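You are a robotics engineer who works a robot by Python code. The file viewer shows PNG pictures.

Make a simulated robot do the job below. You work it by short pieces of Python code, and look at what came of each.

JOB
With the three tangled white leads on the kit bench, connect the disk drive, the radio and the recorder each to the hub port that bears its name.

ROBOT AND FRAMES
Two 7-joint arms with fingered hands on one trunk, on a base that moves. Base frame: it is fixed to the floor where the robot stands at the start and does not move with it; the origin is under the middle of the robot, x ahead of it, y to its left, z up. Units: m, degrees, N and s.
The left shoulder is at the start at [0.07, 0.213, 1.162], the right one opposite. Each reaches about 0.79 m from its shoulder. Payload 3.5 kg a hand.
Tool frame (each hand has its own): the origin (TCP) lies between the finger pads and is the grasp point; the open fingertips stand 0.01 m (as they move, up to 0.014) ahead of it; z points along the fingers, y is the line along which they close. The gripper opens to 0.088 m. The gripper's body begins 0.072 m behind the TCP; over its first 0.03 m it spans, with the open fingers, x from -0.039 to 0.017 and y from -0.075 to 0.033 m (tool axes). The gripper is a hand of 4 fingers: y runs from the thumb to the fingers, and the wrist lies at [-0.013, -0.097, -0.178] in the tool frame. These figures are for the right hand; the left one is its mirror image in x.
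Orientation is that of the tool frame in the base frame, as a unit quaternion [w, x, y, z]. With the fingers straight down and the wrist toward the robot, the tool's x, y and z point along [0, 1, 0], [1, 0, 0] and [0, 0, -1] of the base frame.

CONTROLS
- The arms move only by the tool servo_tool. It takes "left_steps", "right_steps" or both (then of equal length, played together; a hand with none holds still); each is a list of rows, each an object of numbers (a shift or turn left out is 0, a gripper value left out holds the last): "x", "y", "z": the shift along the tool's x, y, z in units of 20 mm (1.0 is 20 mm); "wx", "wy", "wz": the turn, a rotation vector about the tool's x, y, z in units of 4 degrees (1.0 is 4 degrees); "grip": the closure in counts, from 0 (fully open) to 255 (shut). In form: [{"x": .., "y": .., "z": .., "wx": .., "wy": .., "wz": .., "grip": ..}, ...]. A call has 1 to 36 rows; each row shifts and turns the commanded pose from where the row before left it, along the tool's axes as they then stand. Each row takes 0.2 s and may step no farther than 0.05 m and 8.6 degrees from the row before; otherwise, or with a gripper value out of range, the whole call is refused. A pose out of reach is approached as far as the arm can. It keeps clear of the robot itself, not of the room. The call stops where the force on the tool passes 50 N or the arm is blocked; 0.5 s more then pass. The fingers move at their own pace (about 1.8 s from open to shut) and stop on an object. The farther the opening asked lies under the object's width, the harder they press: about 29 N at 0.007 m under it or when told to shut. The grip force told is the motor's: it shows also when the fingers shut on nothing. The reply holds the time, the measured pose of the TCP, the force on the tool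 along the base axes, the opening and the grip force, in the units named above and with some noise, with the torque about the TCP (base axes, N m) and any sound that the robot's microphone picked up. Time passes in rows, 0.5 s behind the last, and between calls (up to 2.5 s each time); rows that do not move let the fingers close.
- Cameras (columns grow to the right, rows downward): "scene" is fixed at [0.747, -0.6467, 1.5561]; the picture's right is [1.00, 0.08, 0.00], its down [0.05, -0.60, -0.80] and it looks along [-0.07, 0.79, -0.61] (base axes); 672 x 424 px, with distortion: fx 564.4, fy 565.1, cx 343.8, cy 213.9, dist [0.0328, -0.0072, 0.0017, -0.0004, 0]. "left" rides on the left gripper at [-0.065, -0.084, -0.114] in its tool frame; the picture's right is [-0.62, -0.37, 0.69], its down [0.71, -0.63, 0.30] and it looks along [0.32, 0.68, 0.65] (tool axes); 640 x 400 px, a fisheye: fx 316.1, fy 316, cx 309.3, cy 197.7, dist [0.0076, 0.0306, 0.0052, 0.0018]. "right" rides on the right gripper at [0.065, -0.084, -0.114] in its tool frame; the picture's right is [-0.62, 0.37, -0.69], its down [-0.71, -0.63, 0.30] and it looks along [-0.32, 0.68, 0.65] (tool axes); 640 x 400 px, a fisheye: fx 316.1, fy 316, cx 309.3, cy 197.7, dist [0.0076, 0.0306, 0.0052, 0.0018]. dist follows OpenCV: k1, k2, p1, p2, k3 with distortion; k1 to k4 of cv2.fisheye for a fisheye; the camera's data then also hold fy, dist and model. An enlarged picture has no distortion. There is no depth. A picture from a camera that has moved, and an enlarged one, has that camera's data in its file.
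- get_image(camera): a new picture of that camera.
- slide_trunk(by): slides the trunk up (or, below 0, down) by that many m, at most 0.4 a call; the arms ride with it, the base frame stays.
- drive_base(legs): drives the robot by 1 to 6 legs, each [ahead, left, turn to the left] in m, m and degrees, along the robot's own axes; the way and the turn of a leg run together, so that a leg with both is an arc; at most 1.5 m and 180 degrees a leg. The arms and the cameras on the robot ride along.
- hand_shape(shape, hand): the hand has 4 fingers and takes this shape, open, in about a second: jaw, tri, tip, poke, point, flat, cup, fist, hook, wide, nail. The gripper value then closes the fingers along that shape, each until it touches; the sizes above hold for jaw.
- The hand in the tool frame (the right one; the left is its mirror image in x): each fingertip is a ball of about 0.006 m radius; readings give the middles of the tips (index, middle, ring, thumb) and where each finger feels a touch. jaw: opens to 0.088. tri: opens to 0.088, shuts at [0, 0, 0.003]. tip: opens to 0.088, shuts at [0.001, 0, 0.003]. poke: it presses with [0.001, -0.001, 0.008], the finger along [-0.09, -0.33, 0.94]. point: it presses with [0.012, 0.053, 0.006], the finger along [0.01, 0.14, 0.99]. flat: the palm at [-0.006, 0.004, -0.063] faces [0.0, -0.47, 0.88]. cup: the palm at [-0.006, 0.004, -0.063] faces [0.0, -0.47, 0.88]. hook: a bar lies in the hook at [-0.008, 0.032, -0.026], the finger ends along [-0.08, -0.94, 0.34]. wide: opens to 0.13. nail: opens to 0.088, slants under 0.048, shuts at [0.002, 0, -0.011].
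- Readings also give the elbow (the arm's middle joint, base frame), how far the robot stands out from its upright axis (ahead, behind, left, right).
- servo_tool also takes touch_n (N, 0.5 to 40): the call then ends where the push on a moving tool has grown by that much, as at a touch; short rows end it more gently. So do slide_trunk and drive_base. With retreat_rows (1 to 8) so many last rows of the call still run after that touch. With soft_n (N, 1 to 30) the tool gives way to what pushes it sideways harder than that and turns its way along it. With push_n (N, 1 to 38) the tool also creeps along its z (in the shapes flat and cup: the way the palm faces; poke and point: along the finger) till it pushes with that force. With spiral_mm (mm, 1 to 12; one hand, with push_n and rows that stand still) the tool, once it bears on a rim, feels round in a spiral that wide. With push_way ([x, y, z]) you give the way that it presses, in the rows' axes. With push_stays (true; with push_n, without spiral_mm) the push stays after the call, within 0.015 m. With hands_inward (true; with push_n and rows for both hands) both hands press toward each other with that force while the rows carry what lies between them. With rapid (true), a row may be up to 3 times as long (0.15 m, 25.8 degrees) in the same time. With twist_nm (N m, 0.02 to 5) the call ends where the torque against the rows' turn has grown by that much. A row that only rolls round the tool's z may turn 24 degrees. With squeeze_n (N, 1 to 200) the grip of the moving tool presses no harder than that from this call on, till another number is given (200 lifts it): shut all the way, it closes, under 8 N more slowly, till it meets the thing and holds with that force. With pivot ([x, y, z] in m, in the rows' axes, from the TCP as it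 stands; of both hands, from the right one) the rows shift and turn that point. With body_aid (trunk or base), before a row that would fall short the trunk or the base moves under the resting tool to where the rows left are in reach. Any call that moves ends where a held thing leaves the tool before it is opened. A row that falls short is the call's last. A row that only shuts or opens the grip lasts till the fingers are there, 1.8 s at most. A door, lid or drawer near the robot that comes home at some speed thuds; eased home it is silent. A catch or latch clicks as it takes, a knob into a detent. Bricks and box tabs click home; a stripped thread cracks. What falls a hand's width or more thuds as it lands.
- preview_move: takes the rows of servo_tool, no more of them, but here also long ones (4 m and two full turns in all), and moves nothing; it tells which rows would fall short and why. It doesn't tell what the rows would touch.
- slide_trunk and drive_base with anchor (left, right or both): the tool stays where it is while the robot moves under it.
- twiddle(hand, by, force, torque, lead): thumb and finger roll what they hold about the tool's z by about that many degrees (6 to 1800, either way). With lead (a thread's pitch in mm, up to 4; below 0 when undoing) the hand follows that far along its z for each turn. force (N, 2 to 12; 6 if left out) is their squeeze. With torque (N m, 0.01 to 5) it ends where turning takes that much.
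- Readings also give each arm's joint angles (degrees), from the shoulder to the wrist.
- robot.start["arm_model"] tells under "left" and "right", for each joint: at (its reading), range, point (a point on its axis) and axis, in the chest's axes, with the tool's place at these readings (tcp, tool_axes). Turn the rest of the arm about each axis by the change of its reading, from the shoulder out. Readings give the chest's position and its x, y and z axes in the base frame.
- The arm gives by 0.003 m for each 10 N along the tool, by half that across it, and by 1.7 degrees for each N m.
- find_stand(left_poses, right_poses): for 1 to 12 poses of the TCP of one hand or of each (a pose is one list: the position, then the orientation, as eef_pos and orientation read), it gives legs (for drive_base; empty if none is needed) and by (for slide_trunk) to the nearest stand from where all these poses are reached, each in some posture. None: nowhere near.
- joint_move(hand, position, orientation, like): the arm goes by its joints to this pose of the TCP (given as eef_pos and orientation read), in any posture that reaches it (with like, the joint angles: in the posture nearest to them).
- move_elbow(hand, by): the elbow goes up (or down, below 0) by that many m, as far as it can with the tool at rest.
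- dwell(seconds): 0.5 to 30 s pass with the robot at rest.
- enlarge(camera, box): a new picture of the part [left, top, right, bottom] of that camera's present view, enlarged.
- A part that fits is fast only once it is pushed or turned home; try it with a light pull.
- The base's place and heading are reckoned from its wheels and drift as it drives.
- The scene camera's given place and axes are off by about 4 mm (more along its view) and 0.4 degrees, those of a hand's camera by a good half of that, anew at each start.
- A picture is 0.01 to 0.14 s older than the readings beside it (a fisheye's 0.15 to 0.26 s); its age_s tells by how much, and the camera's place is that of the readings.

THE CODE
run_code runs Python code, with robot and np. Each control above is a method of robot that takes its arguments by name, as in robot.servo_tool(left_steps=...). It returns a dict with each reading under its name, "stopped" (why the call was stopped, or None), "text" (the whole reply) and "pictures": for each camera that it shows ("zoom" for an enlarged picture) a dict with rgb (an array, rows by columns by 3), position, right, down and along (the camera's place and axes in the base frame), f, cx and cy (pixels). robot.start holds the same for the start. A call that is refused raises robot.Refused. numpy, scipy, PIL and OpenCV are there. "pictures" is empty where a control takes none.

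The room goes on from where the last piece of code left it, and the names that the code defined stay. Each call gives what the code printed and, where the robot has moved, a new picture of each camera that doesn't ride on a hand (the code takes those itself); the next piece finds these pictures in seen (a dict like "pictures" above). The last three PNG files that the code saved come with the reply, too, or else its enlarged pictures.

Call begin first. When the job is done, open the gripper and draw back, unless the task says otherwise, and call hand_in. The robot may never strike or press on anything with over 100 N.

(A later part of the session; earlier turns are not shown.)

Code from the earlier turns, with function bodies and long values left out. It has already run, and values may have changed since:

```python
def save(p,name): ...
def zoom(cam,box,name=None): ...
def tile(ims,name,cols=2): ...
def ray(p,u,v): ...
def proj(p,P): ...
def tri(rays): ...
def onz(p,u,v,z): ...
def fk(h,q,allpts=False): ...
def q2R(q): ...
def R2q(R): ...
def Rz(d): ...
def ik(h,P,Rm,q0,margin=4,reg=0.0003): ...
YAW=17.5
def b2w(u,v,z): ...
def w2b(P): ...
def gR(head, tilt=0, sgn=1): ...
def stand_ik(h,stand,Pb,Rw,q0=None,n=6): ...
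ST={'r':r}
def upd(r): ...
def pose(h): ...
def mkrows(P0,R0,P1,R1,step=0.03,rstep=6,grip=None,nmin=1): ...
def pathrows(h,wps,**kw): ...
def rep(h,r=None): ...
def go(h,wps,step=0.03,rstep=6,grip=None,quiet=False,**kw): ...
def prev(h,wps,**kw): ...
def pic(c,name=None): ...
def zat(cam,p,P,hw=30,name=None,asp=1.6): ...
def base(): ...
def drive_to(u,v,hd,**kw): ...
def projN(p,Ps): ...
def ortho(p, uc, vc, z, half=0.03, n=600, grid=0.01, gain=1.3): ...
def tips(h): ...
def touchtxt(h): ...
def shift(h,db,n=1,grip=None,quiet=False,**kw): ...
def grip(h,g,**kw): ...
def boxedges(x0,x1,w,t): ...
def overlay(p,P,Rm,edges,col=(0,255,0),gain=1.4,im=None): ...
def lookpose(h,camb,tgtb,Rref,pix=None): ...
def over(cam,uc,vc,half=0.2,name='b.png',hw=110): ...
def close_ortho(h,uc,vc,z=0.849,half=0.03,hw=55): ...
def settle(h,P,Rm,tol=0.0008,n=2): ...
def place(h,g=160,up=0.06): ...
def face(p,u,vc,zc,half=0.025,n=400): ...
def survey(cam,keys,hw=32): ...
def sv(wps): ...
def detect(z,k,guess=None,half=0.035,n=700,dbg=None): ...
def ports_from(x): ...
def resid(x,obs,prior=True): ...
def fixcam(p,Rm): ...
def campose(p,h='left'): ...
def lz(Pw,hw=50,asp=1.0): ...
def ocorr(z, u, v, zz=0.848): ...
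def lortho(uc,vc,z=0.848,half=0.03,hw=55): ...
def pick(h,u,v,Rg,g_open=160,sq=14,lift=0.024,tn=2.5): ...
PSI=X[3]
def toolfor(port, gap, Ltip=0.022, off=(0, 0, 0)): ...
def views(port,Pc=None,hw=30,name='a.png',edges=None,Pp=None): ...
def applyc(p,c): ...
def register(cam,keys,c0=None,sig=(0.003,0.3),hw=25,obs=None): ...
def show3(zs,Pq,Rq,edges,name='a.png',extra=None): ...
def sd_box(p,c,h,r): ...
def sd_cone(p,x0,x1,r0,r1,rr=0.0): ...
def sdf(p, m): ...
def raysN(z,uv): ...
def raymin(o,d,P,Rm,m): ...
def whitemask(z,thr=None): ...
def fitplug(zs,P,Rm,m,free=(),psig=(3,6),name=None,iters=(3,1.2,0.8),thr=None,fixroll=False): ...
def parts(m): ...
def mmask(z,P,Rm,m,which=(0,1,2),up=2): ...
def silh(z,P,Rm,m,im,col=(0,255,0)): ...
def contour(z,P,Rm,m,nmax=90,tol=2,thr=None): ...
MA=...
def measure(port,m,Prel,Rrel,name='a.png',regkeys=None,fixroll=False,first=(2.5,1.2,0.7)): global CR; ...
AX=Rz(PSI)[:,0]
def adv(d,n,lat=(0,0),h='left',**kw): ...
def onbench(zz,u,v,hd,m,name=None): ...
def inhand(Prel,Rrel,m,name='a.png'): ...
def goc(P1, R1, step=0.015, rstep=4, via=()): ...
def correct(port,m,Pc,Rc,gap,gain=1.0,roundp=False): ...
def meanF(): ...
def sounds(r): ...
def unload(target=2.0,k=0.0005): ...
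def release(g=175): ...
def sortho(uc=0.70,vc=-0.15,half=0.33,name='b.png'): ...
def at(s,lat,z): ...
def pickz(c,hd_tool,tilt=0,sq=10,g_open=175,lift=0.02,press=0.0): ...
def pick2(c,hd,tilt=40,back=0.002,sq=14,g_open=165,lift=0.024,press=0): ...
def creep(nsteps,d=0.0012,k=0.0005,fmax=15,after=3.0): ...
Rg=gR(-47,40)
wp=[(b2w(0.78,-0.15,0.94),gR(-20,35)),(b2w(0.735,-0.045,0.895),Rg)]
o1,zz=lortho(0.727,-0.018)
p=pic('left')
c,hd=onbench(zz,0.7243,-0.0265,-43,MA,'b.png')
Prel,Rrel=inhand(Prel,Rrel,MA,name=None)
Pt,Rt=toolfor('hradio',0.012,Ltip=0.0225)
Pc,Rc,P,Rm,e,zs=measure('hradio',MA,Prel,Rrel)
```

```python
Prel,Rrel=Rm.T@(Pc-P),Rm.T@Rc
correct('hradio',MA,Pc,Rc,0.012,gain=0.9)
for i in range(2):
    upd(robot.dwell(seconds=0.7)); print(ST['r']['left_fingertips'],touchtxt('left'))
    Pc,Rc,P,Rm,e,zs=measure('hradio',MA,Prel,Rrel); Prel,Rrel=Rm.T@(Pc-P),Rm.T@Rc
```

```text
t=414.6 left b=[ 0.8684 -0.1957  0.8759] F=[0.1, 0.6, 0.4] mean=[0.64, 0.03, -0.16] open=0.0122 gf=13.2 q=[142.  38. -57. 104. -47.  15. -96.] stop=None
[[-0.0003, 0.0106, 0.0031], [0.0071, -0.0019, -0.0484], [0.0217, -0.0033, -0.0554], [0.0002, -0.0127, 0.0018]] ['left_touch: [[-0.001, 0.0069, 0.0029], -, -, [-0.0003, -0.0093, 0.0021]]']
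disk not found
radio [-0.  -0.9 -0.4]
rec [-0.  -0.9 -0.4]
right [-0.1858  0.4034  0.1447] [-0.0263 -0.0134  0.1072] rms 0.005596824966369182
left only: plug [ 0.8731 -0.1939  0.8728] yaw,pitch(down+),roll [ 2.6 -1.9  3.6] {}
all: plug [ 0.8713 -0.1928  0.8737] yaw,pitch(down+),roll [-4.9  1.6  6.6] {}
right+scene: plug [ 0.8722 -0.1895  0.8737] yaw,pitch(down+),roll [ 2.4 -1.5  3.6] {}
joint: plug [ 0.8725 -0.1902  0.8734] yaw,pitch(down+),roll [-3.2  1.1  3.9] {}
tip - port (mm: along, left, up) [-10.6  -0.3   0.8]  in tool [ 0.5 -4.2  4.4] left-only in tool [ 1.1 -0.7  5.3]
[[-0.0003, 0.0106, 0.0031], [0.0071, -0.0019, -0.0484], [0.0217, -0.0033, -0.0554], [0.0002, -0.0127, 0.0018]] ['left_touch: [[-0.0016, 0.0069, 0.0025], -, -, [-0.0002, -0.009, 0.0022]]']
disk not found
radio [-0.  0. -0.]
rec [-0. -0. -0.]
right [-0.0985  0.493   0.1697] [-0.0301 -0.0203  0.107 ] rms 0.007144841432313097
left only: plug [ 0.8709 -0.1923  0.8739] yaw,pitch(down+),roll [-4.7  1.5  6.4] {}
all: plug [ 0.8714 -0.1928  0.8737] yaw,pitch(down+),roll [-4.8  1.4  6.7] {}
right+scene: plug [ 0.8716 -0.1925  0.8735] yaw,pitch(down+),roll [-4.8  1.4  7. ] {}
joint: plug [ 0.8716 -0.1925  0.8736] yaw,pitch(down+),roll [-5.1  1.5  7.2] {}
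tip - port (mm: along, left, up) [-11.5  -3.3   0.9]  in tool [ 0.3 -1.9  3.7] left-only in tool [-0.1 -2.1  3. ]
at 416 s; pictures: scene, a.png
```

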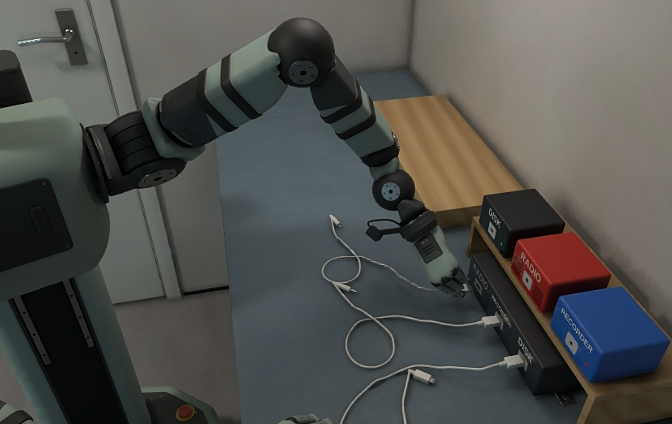

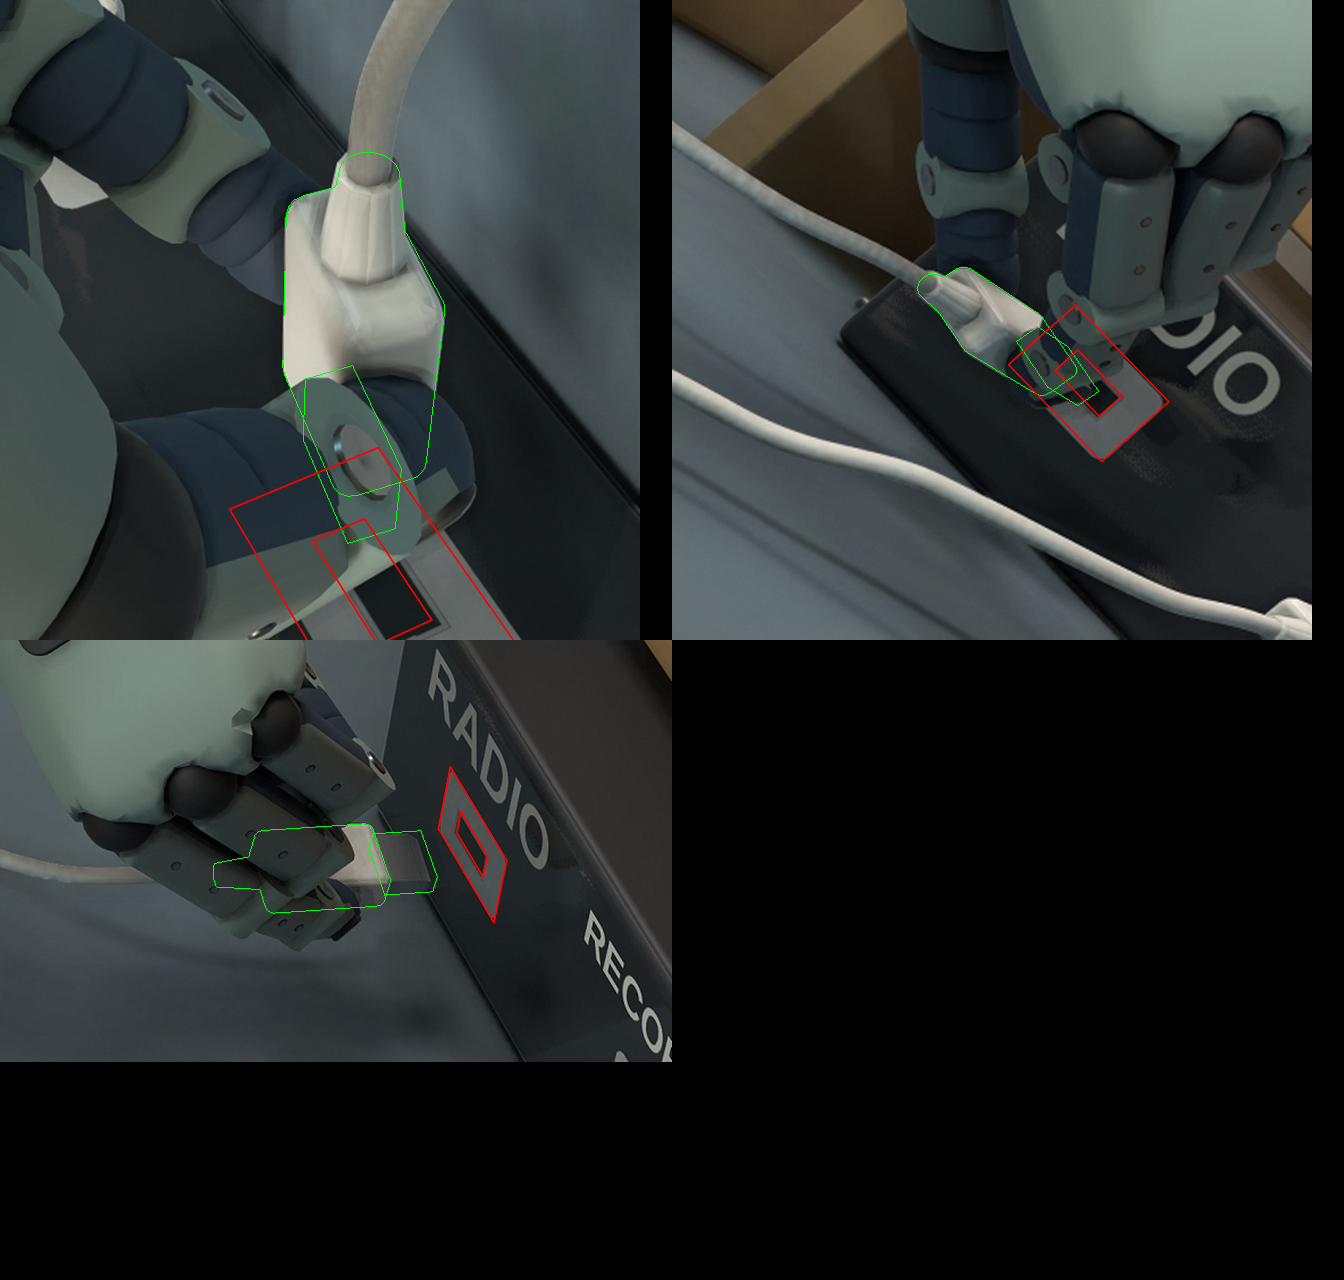

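```python
grip('left',255,squeeze_n=14); upd(robot.dwell(seconds=1))
Pc,Rc,P,Rm,e,zs=measure('hradio',MA,Prel,Rrel); Prel,Rrel=Rm.T@(Pc-P),Rm.T@Rc
correct('hradio',MA,Pc,Rc,0.007,gain=0.85)
print(ST['r']['left_fingertips'],touchtxt('left'))
Pc,Rc,P,Rm,e,zs=measure('hradio',MA,Prel,Rrel); Prel,Rrel=Rm.T@(Pc-P),Rm.T@Rc
```

```text
t=417.1 left b=[ 0.8685 -0.1956  0.8759] F=[-0.7, 0.5, -0.5] mean=[0.27, 0.22, -0.28] open=0.0122 gf=7.1 q=[143.  38. -57. 104. -47.  15. -96.] stop=None
[[-0.0002, 0.011, 0.0035], [0.0071, -0.0019, -0.0484], [0.0217, -0.0033, -0.0554], [0.0005, -0.014, 0.0016]] ['left_touch: [[-0.0009, 0.0076, 0.003], -, -, [-0.0003, -0.0097, 0.0021]]']
disk not found
radio [-0.   0.1  0. ]
rec [-0.   0.1  0. ]
right [-0.1423  0.4457  0.1493] [-0.0238 -0.0137  0.1067] rms 0.004280000231234493
left only: plug [ 0.8706 -0.1915  0.8736] yaw,pitch(down+),roll [-6.7  1.9  5.6] {}
all: plug [ 0.8715 -0.1923  0.8731] yaw,pitch(down+),roll [-5.9  1.3  5.3] {}
right+scene: plug [ 0.8717 -0.1921  0.873 ] yaw,pitch(down+),roll [-6.3  1.4  5.6] {}
joint: plug [ 0.8717 -0.1921  0.873 ] yaw,pitch(down+),roll [-6.1  1.5  5.8] {}
tip - port (mm: along, left, up) [-11.5  -3.3   0.3]  in tool [-0.1 -2.3  4.2] left-only in tool [-0.6 -2.8  3.1]
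t=420.4 left b=[ 0.8728 -0.1941  0.8753] F=[0.3, -0.6, 0.0] mean=[-0.21, 0.15, -0.27] open=0.0113 gf=5.9 q=[144.  41. -56. 106. -46.  22. -94.] stop=None
[[-0.0014, 0.01, 0.0042], [0.0071, -0.0019, -0.0484], [0.0217, -0.0033, -0.0554], [0.0002, -0.0138, 0.0032]] ['left_touch: [[-0.0017, 0.0068, 0.0036], -, -, [-0.0004, -0.0107, 0.003]]']
disk not found
radio [-0.   0.1  0. ]
rec [ 0.   0.1 -0. ]
right [-0.1509  0.3852  0.1657] [-0.028  -0.0185  0.0991] rms 0.002815326196572403
left only: plug [ 0.8757 -0.1911  0.8717] yaw,pitch(down+),roll [-1.1  0.4  0.4] {}
all: plug [ 0.8762 -0.1913  0.8716] yaw,pitch(down+),roll [-0.1 -0.2  0.5] {}
right+scene: plug [ 0.877  -0.1908  0.8714] yaw,pitch(down+),roll [-0.9 -0.5  0.5] {}
joint: plug [ 0.8771 -0.1908  0.8714] yaw,pitch(down+),roll [-0.1 -0.2  0.9] {}
tip - port (mm: along, left, up) [-5.9  0.3 -0.6]  in tool [ 0.3 -2.9  4.4] left-only in tool [-0.5 -2.6  3.3]
at 420 s; pictures: scene, a.png
```

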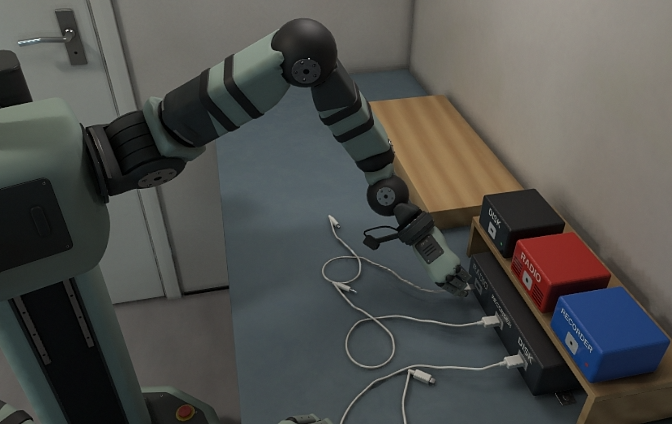

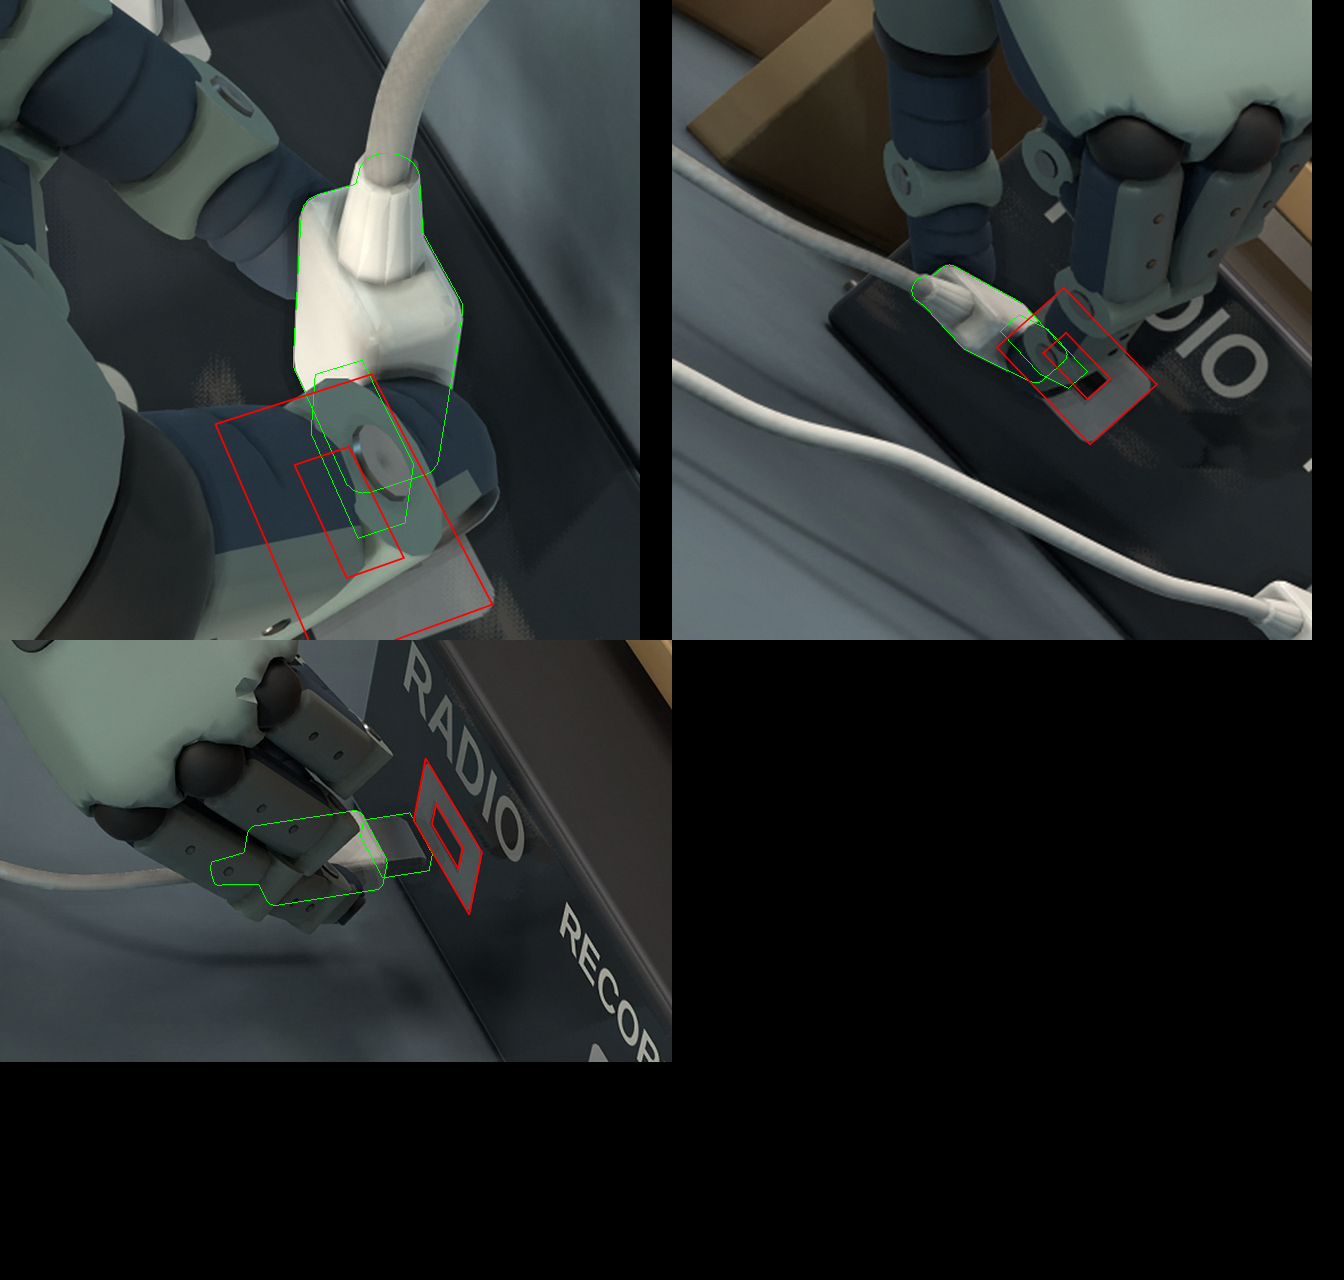

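```python
ustart=w2b(pose('left')[0])
adv(0.003,2,lat=(-0.0002,0.0005)); upd(robot.dwell(seconds=0.5))
creep(9,fmax=3.5)
Pc,Rc,P,Rm,e,zs=measure('hradio',MA,Prel,Rrel)
```

```text
t=421.0 left b=[ 0.8764 -0.1935  0.8747] F=[0.5, -0.1, 1.1] mean=None open=0.0113 gf=6.3 q=[144.  41. -56. 106. -46.  22. -93.] stop=None
    [[-0.0014, 0.01, 0.0042], [0.0071, -0.0019, -0.0484], [0.0217, -0.0033, -0.0554], [0.0002, -0.0138, 0.0032]] ['left_touch: [[-0.0009, 0.0064, 0.0036], -, -, [0.0004, -0.0103, 0.003]]'] []
0 [ 4.9 -1.   0.2] F [-0.2  0.2 -0.4] [-0.0014, 0.01, 0.0042] [0.0002, -0.0138, 0.0032] 6.6 None []
1 [ 6.  -0.3  1.1] F [ 0.2 -0.  -0.2] [-0.0014, 0.01, 0.0042] [0.0002, -0.0138, 0.0032] 6.3 None []
2 [ 7.7  0.9 -0.1] F [-0.3  0.1 -0.3] [-0.0014, 0.01, 0.0042] [0.0002, -0.0138, 0.0032] 6.1 None []
3 [8.4 0.3 1.3] F [ 0.1 -0.3 -0.5] [-0.0014, 0.01, 0.0042] [0.0002, -0.0138, 0.0032] 6.2 None []
4 [ 8.4 -0.3  0.4] F [-1.3  0.1 -0.2] [-0.0014, 0.01, 0.0042] [-0.0012, -0.0146, 0.0032] 6.6 None []
5 [10.2 -0.6  1.1] F [-1.7  0.4  0. ] [-0.0001, 0.0111, 0.0041] [-0.0001, -0.0147, 0.0013] 7.1 None []
6 [10.6  0.5  3.2] F [-2.2  0.3  0. ] [-0.0011, 0.0103, 0.0019] [-0.0001, -0.0147, 0.0013] 13.8 None []
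7 [10.5  0.8  1. ] F [-3.6  0.5  0.3] [-0.0011, 0.0103, 0.0019] [-0.0005, -0.013, 0.0024] 13.9 None []
disk not found
radio [-0.   0.7  0.6]
rec [-0.   0.6  0.6]
right [ 0.0685  0.2685 -0.0216] [-0.0591  0.0103  0.0475] rms 0.007826288238034747
left only: plug [ 0.8873 -0.1911  0.8736] yaw,pitch(down+),roll [2.1 4.6 0. ] {}
all: plug [ 0.8866 -0.1906  0.8737] yaw,pitch(down+),roll [ 1.6  5.  -1.4] {}
right+scene: plug [ 0.8865 -0.1904  0.8735] yaw,pitch(down+),roll [ 2.   4.8 -0.1] {}
joint: plug [ 0.8866 -0.1904  0.8735] yaw,pitch(down+),roll [ 2.   4.8 -0.2] {}
tip - port (mm: along, left, up) [ 3.6  1.3 -0.4]  in tool [-1.2 -2.2  3. ] left-only in tool [-0.7 -1.5  3.4]
at 429 s; pictures: scene, a.png
```

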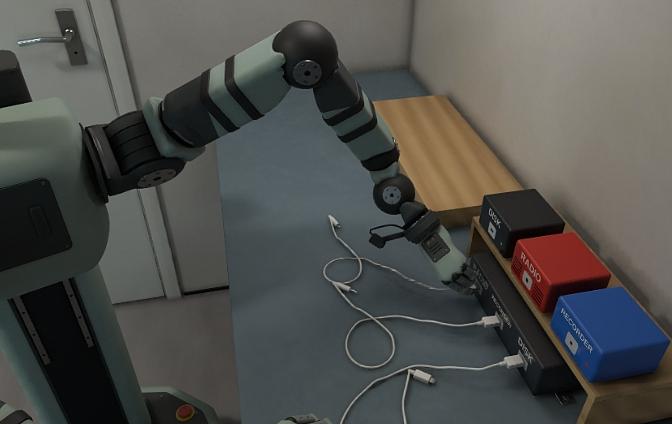

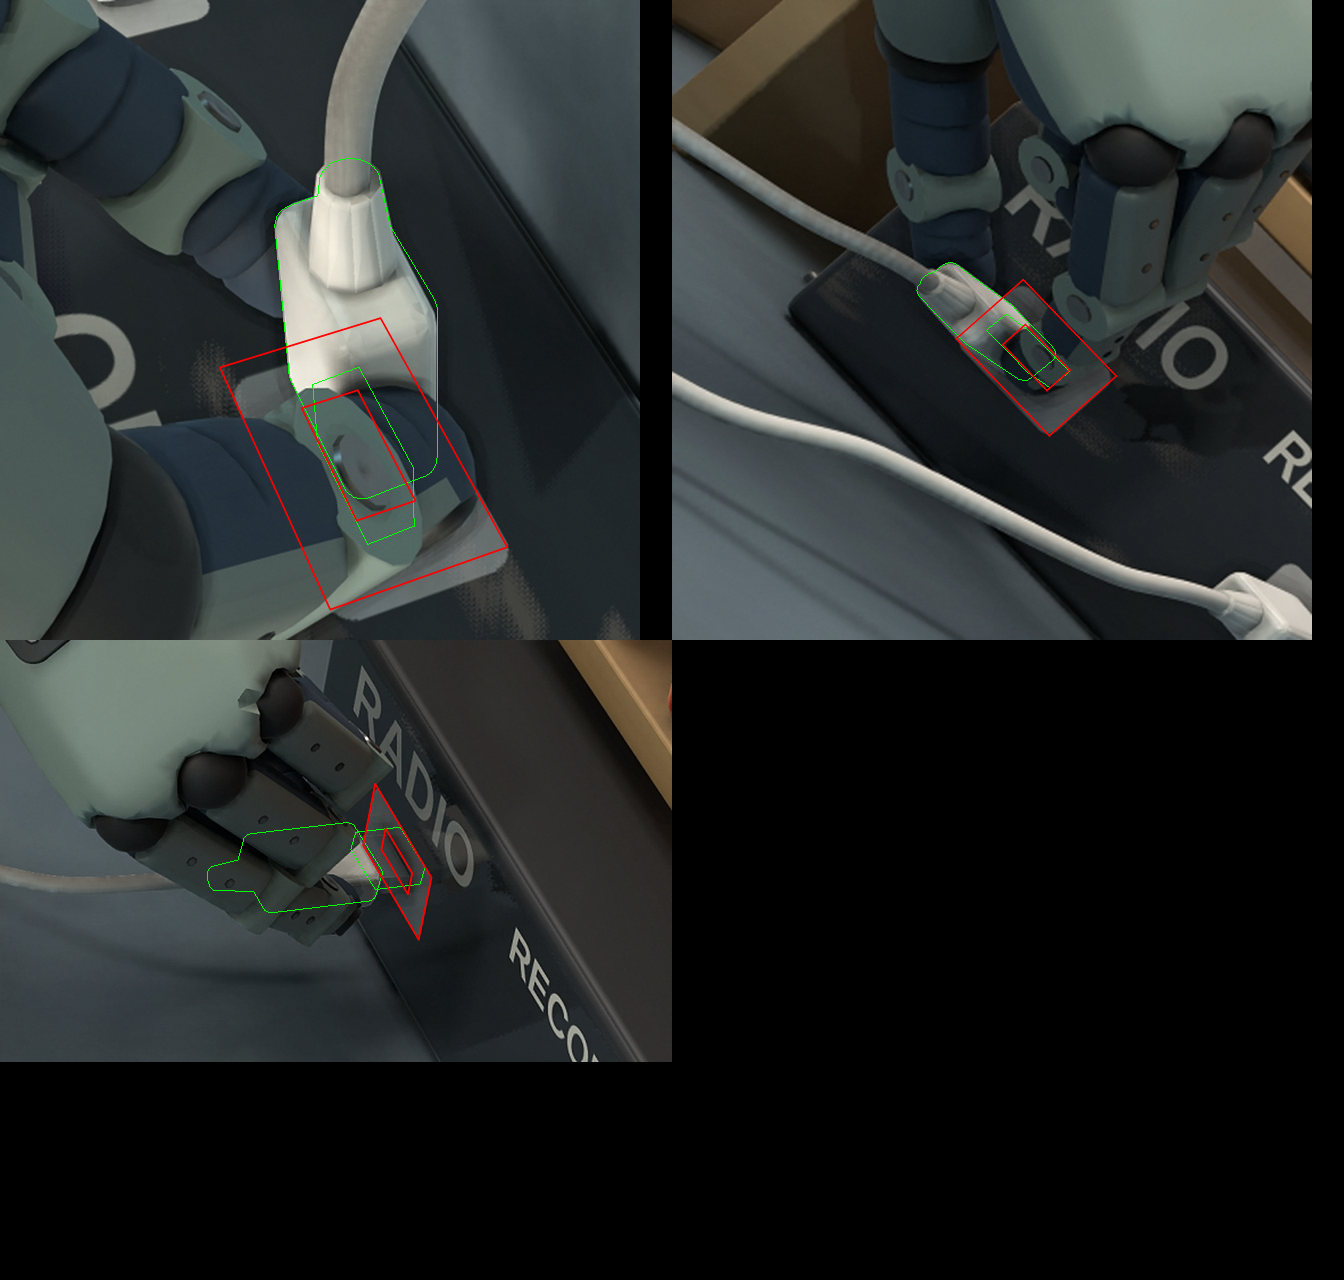

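```python
adv(0.0003,1,lat=(0,-0.0012))
grip('left',255,squeeze_n=30)
sf=creep(22,fmax=16)
if sf is not None:
    unload(2.0); adv(0.001,1); release(); upd(robot.dwell(seconds=0.5))
zz=zoom('scene',[440,265,550,385],'a.png')
```

```text
t=429.6 left b=[ 0.8836 -0.1942  0.8758] F=[-4.1, -0.8, 0.9] mean=None open=0.012 gf=13.9 q=[143.  42. -56. 103. -45.  20. -92.] stop=None
    [[-0.0011, 0.0103, 0.0019], [0.0071, -0.0019, -0.0484], [0.0217, -0.0033, -0.0554], [-0.0005, -0.013, 0.0024]] ['left_touch: [[-0.0017, 0.0077, 0.0024], -, -, [-0.0002, -0.0098, 0.0021]]'] []
t=430.3 left b=[ 0.8836 -0.1941  0.8757] F=[-4.2, -1.8, 1.4] mean=[-4.13, -1.13, 0.5] open=0.0099 gf=29.4 q=[143.  42. -56. 103. -45.  20. -92.] stop=None
[[-0.0011, 0.0103, 0.0019], [0.0071, -0.0019, -0.0484], [0.0217, -0.0033, -0.0554], [-0.0001, -0.0126, 0.0023]] ['left_touch: [[-0.0007, 0.009, 0.0027], -, -, [-0.0002, -0.0088, 0.0022]]']
0 [11.2 -0.1  0.5] F [-5.5  0.3  0.9] [-0.0011, 0.0103, 0.0019] [-0.0001, -0.0126, 0.0023] 29.1 None []
1 [12.1 -0.2  0.7] F [-7.1  1.1  0.8] [-0.0011, 0.0103, 0.0019] [-0.0008, -0.0115, 0.0021] 28.9 None []
2 [13.1  0.6  1. ] F [-7.6  0.8  1. ] [-0.0011, 0.0103, 0.0019] [-0.0008, -0.0115, 0.0021] 29.1 None []
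3 [13.4  0.6  1.5] F [-7.6  0.1  1. ] [-0.0011, 0.0103, 0.0019] [-0.0008, -0.0115, 0.0021] 29.5 None []
4 [13.8  0.7  2. ] F [-9.3 -0.3  0.6] [-0.0011, 0.0103, 0.0019] [-0.0008, -0.0115, 0.0021] 29.3 None []
5 [14.4  0.2  2.1] F [-11.5   0.3   1. ] [-0.0011, 0.0103, 0.0019] [-0.0008, -0.0115, 0.0021] 28.9 None []
6 [14.8  0.1  2.6] F [-11.8   0.6  -0.2] [-0.0011, 0.0103, 0.0019] [-0.0008, -0.0115, 0.0021] 28.7 None []
7 [15.5  1.2  3.2] F [-14.2   1.4  -0.3] [-0.0011, 0.0103, 0.0019] [-0.0008, -0.0115, 0.0021] 29.6 None []
8 [15.9  1.3  3.1] F [-16.2   0.4   0.2] [-0.0011, 0.0103, 0.0019] [-0.0008, -0.0115, 0.0021] 28.9 None []
at 439 s; pictures: scene, a.png
```

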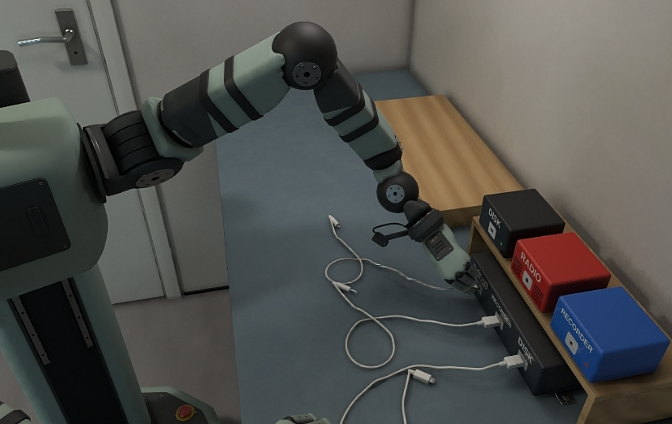

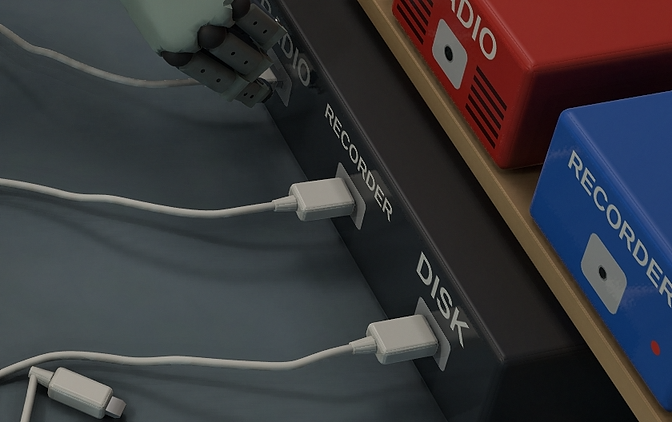

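```python
adv(-0.004,2); upd(robot.dwell(seconds=0.5)); print(meanF())
Pc,Rc,P,Rm,e,zs=measure('hradio',MA,Rm.T@(Pc-P),Rm.T@Rc)
```

```text
t=439.4 left b=[ 0.8885 -0.1924  0.878 ] F=[-10.7, -3.4, 1.0] mean=None open=0.0095 gf=29.0 q=[143.  42. -56. 101. -45.  19. -91.] stop=None
    [[-0.0011, 0.0103, 0.0019], [0.0071, -0.0019, -0.0484], [0.0217, -0.0033, -0.0554], [-0.0008, -0.0115, 0.0021]] ['left_touch: [[-0.0015, 0.0084, 0.0026], -, -, [-0.0006, -0.0087, 0.0015]]'] []
[-10.2492  -0.1513  -0.36  ]
disk not found
radio [-0.  -0.1  0. ]
rec [-0.  -0.1 -0. ]
right [0.0699 0.283  0.0081] [-0.0697  0.0004  0.0497] rms 0.003915720431437547
left only: plug [ 0.8888 -0.1908  0.8736] yaw,pitch(down+),roll [ 3.8  6.1 -0.3] {}
all: plug [ 0.8887 -0.1905  0.8738] yaw,pitch(down+),roll [4.  5.7 0.8] {}
right+scene: plug [ 0.8887 -0.1915  0.874 ] yaw,pitch(down+),roll [ 3.8  5.9 -0. ] {}
joint: plug [ 0.8887 -0.1915  0.874 ] yaw,pitch(down+),roll [ 4.1  6.  -0.2] {}
tip - port (mm: along, left, up) [ 5.6  1.  -0.4]  in tool [-1.6 -0.7  1.8] left-only in tool [-1.8 -1.3  2.1]
at 440 s; pictures: scene, a.png
```

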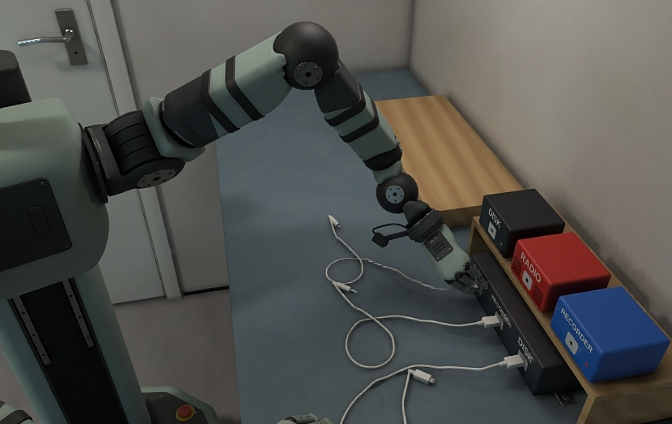

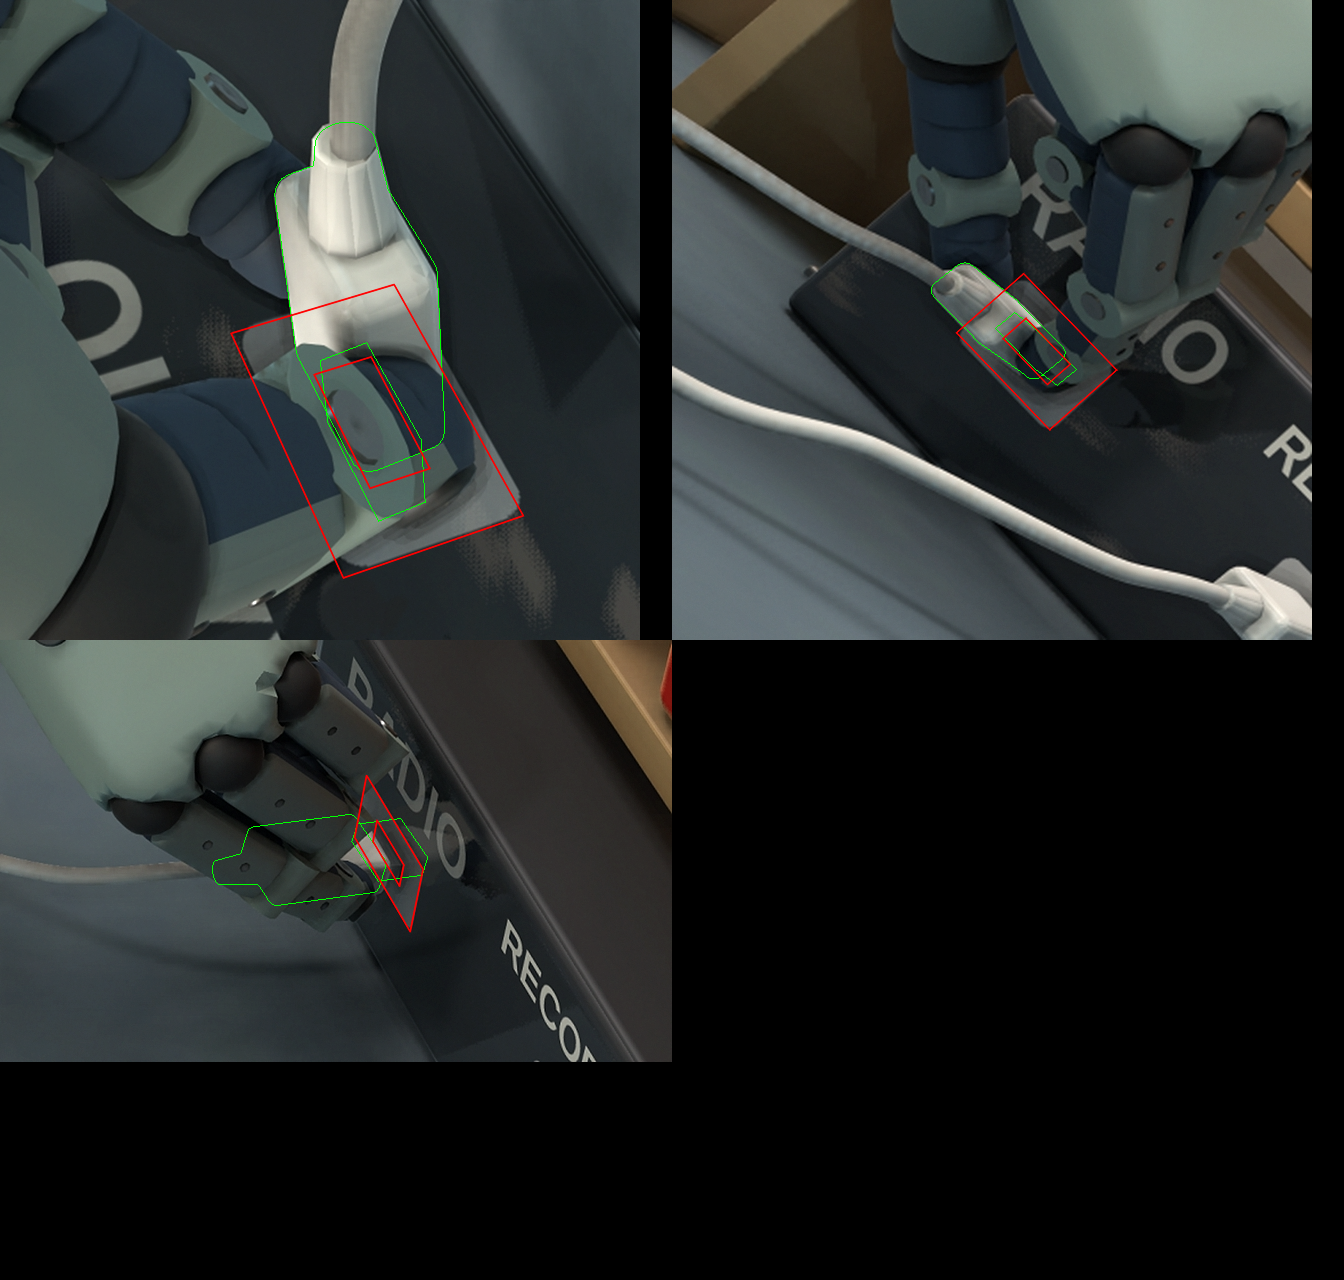

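```python
adv(-0.003,2); adv(0,3,lat=(0.0007,-0.0025)); upd(robot.dwell(seconds=0.5)); print(meanF())
Pc,Rc,P,Rm,e,zs=measure('hradio',MA,Rm.T@(Pc-P),Rm.T@Rz(YAW+PSI))
```

```text
t=440.7 left b=[ 0.8877 -0.1924  0.8772] F=[-3.6, -2.3, -1.7] mean=None open=0.0091 gf=29.4 q=[143.  42. -56. 102. -46.  20. -92.] stop=None
    [[-0.0009, 0.0106, 0.003], [0.0071, -0.0019, -0.0484], [0.0217, -0.0033, -0.0554], [0.0007, -0.0116, 0.0029]] ['left_touch: [[-0.001, 0.0083, 0.0027], -, -, [0.0008, -0.0095, 0.0018]]'] []
t=441.6 left b=[ 0.8876 -0.1921  0.8768] F=[-3.5, -2.5, -2.0] mean=None open=0.0091 gf=29.1 q=[143.  42. -56. 102. -46.  20. -92.] stop=None
    [[-0.001, 0.0114, 0.0034], [0.0071, -0.0019, -0.0484], [0.0217, -0.0033, -0.0554], [0.0007, -0.0116, 0.0029]] ['left_touch: [[-0.0009, 0.0081, 0.0031], -, -, [0.0014, -0.0081, 0.0027]]'] []
[-4.1137 -1.7327 -1.12  ]
disk not found
radio [-0.   0.1  0.1]
rec [-0.   0.1  0.1]
right [ 0.069   0.2087 -0.0064] [-0.0736  0.0022  0.0387] rms 0.0024140043510868614
left only: plug [ 0.8893 -0.1902  0.8722] yaw,pitch(down+),roll [2.5 2.  0.9] {}
all: plug [ 0.8895 -0.1904  0.8723] yaw,pitch(down+),roll [0.5 2.2 2.2] {}
right+scene: plug [ 0.8885 -0.1908  0.8725] yaw,pitch(down+),roll [2.2 1.7 1.6] {}
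joint: plug [ 0.8886 -0.1911  0.8725] yaw,pitch(down+),roll [0.3 2.3 2. ] {}
tip - port (mm: along, left, up) [ 5.6 -0.1 -0.5]  in tool [-1.4 -0.5  1.4] left-only in tool [-1.1 -1.4  2. ]
at 442 s; pictures: scene, a.png
```

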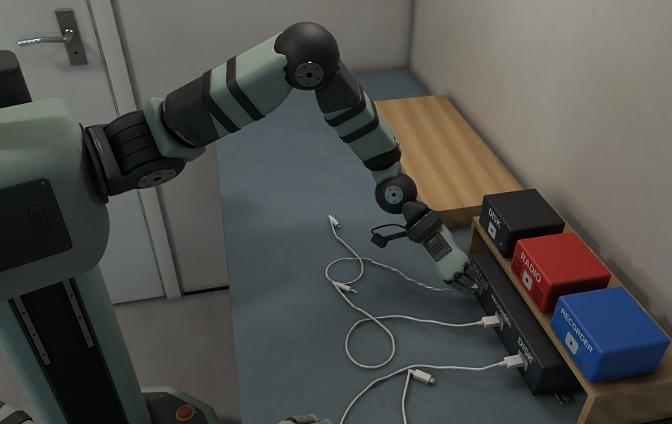

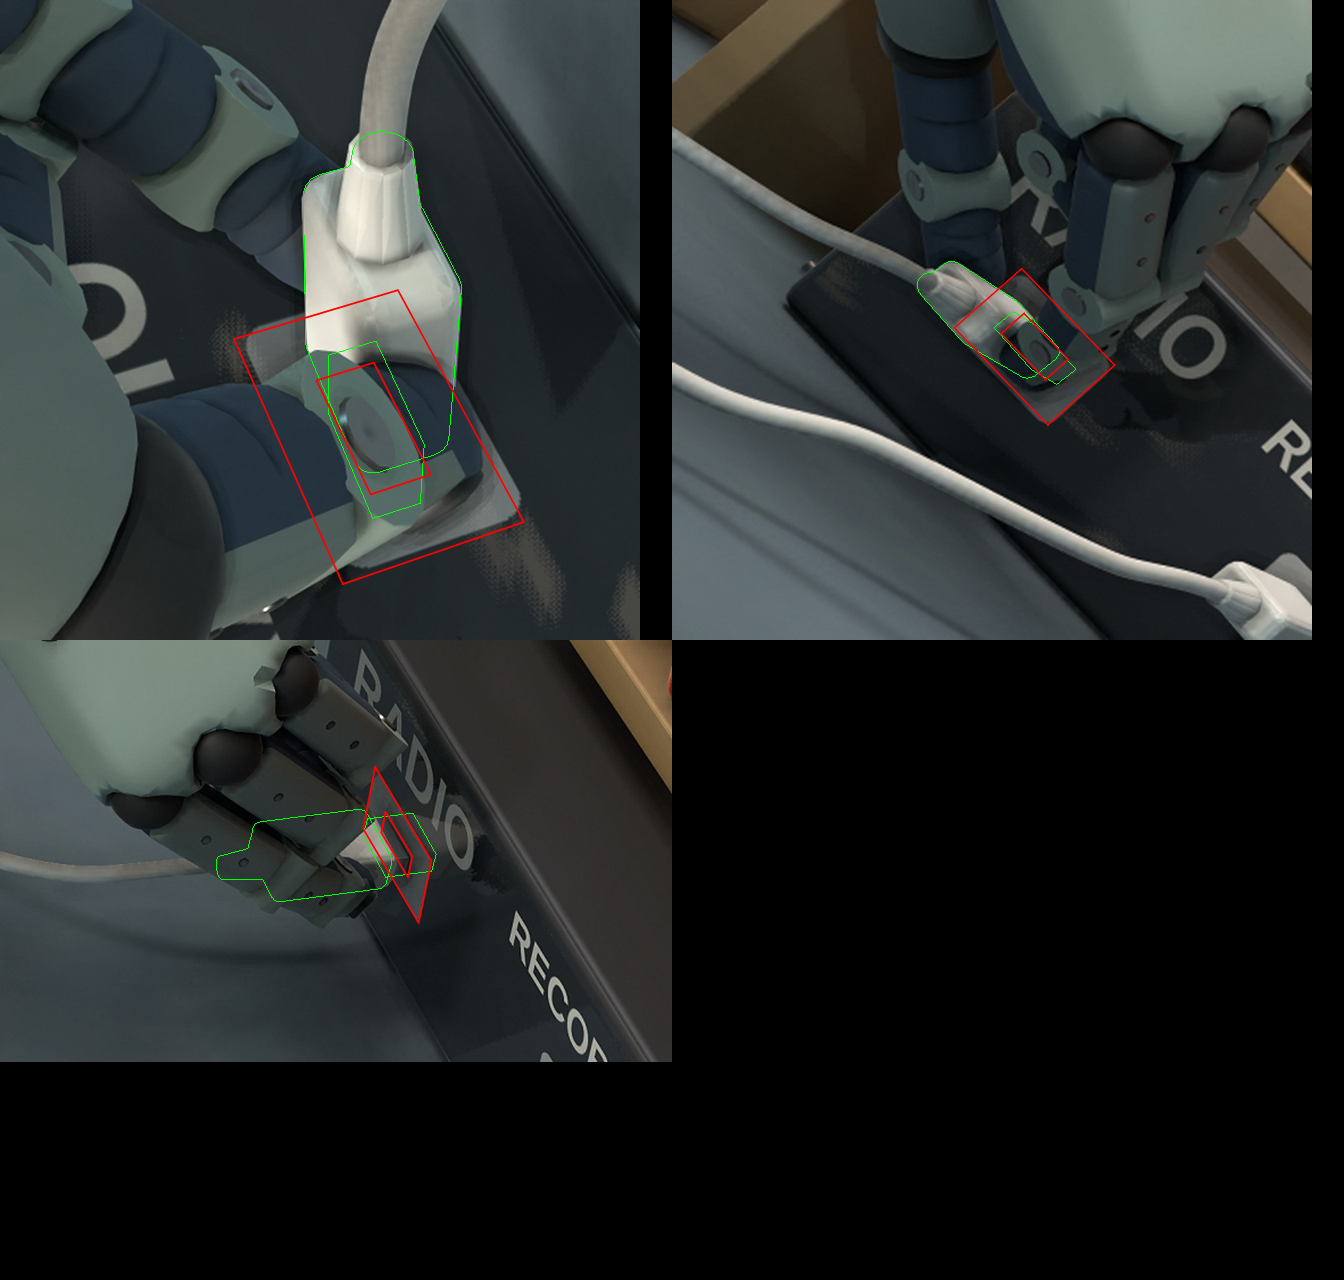

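```python
def creep(nsteps,d=0.0012,k=0.0005,fmax=15,after=3.0,bias=0.14):
    snapF=None
    for i in range(nsteps):
        F=meanF(); E=F[1:]-np.array([0,bias*max(0,-F[0])]); lat=np.clip(E*k*(np.abs(E)>0.35),-0.001,0.001)
        dd=d if np.abs(E).max()<1.5 else 0.0
        P,Rm=pose('left'); v=Rm.T@b2w(*(AX*dd+np.r_[0,lat]))/0.02
        r=upd(robot.servo_tool(left_steps=[dict(x=float(v[0]),y=float(v[1]),z=float(v[2])),{},{},{}]))
        F=meanF(); ft=r['left_fingertips']
        print(i,np.round((w2b(pose('left')[0])-ustart)*1000,1),'F',np.round(F,1),ft[0],ft[3],r['left_grasp_force'],r['stopped'],sounds(r))
        if sounds(r) and snapF is None: snapF=-F[0]
        if -F[0]>fmax or r['stopped'] or (snapF is not None and -F[0]>snapF+after): break
    return snapF
sf=creep(22,fmax=16)
Pc,Rc,P,Rm,e,zs=measure('hradio',MA,Rm.T@(Pc-P),Rm.T@Rz(YAW+PSI))
```

```text
0 [14.3  2.6 -1.4] F [-5.6 -0.5  0.1] [-0.001, 0.0104, 0.0028] [0.0007, -0.0116, 0.0029] 28.8 None []
1 [14.8  2.4 -1.1] F [-6.8  0.7 -0.2] [-0.001, 0.0104, 0.0028] [0.0004, -0.0118, 0.002] 29.1 None []
2 [16.3  0.9  0.5] F [-8.2 -0.3  1.1] [-0.001, 0.0104, 0.0028] [-0.0012, -0.012, 0.0018] 28.6 None []
3 [15.6  0.3 -0.7] F [-9.4  0.2  1.6] [-0.001, 0.0104, 0.0028] [-0.0012, -0.012, 0.0018] 28.8 None []
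4 [16.7  1.2  0.3] F [-8.6 -0.6  1.7] [-0.001, 0.0104, 0.0028] [-0.0012, -0.012, 0.0018] 29.0 None ['heard: snap']
5 [18.1  1.5  0.8] F [-9.1 -0.   1.8] [-0.001, 0.0104, 0.0028] [-0.0012, -0.012, 0.0018] 29.1 None []
6 [18.6  1.6  0.9] F [-10.3  -0.9   1.3] [-0.001, 0.0104, 0.0028] [-0.0012, -0.012, 0.0018] 28.6 None []
7 [19.5  2.   0.9] F [-11.9   0.    1.3] [-0.001, 0.0104, 0.0028] [-0.0012, -0.012, 0.0018] 29.5 None []
disk not found
radio [-0.   1.1  0.7]
rec [-0.   1.1  0.9]
right [ 0.1392 -0.1969 -0.3072] [-0.0438  0.0762 -0.034 ] rms 0.020219160986957935
left only: plug [ 0.891  -0.1913  0.8723] yaw,pitch(down+),roll [ 2.   0.3 -0.2] {}
all: plug [ 0.8911 -0.192   0.872 ] yaw,pitch(down+),roll [1.4 0.1 0. ] {}
right+scene: plug [ 0.8902 -0.1924  0.872 ] yaw,pitch(down+),roll [ 1.6 -0.2  0.5] {}
joint: plug [ 0.8902 -0.1924  0.8721] yaw,pitch(down+),roll [1.9 0.1 0.5] {}
tip - port (mm: along, left, up) [ 7.2 -0.8 -0. ]  in tool [-3.3 -0.   1.7] left-only in tool [-2.5 -1.2  2.1]
at 450 s; pictures: scene, a.png
```

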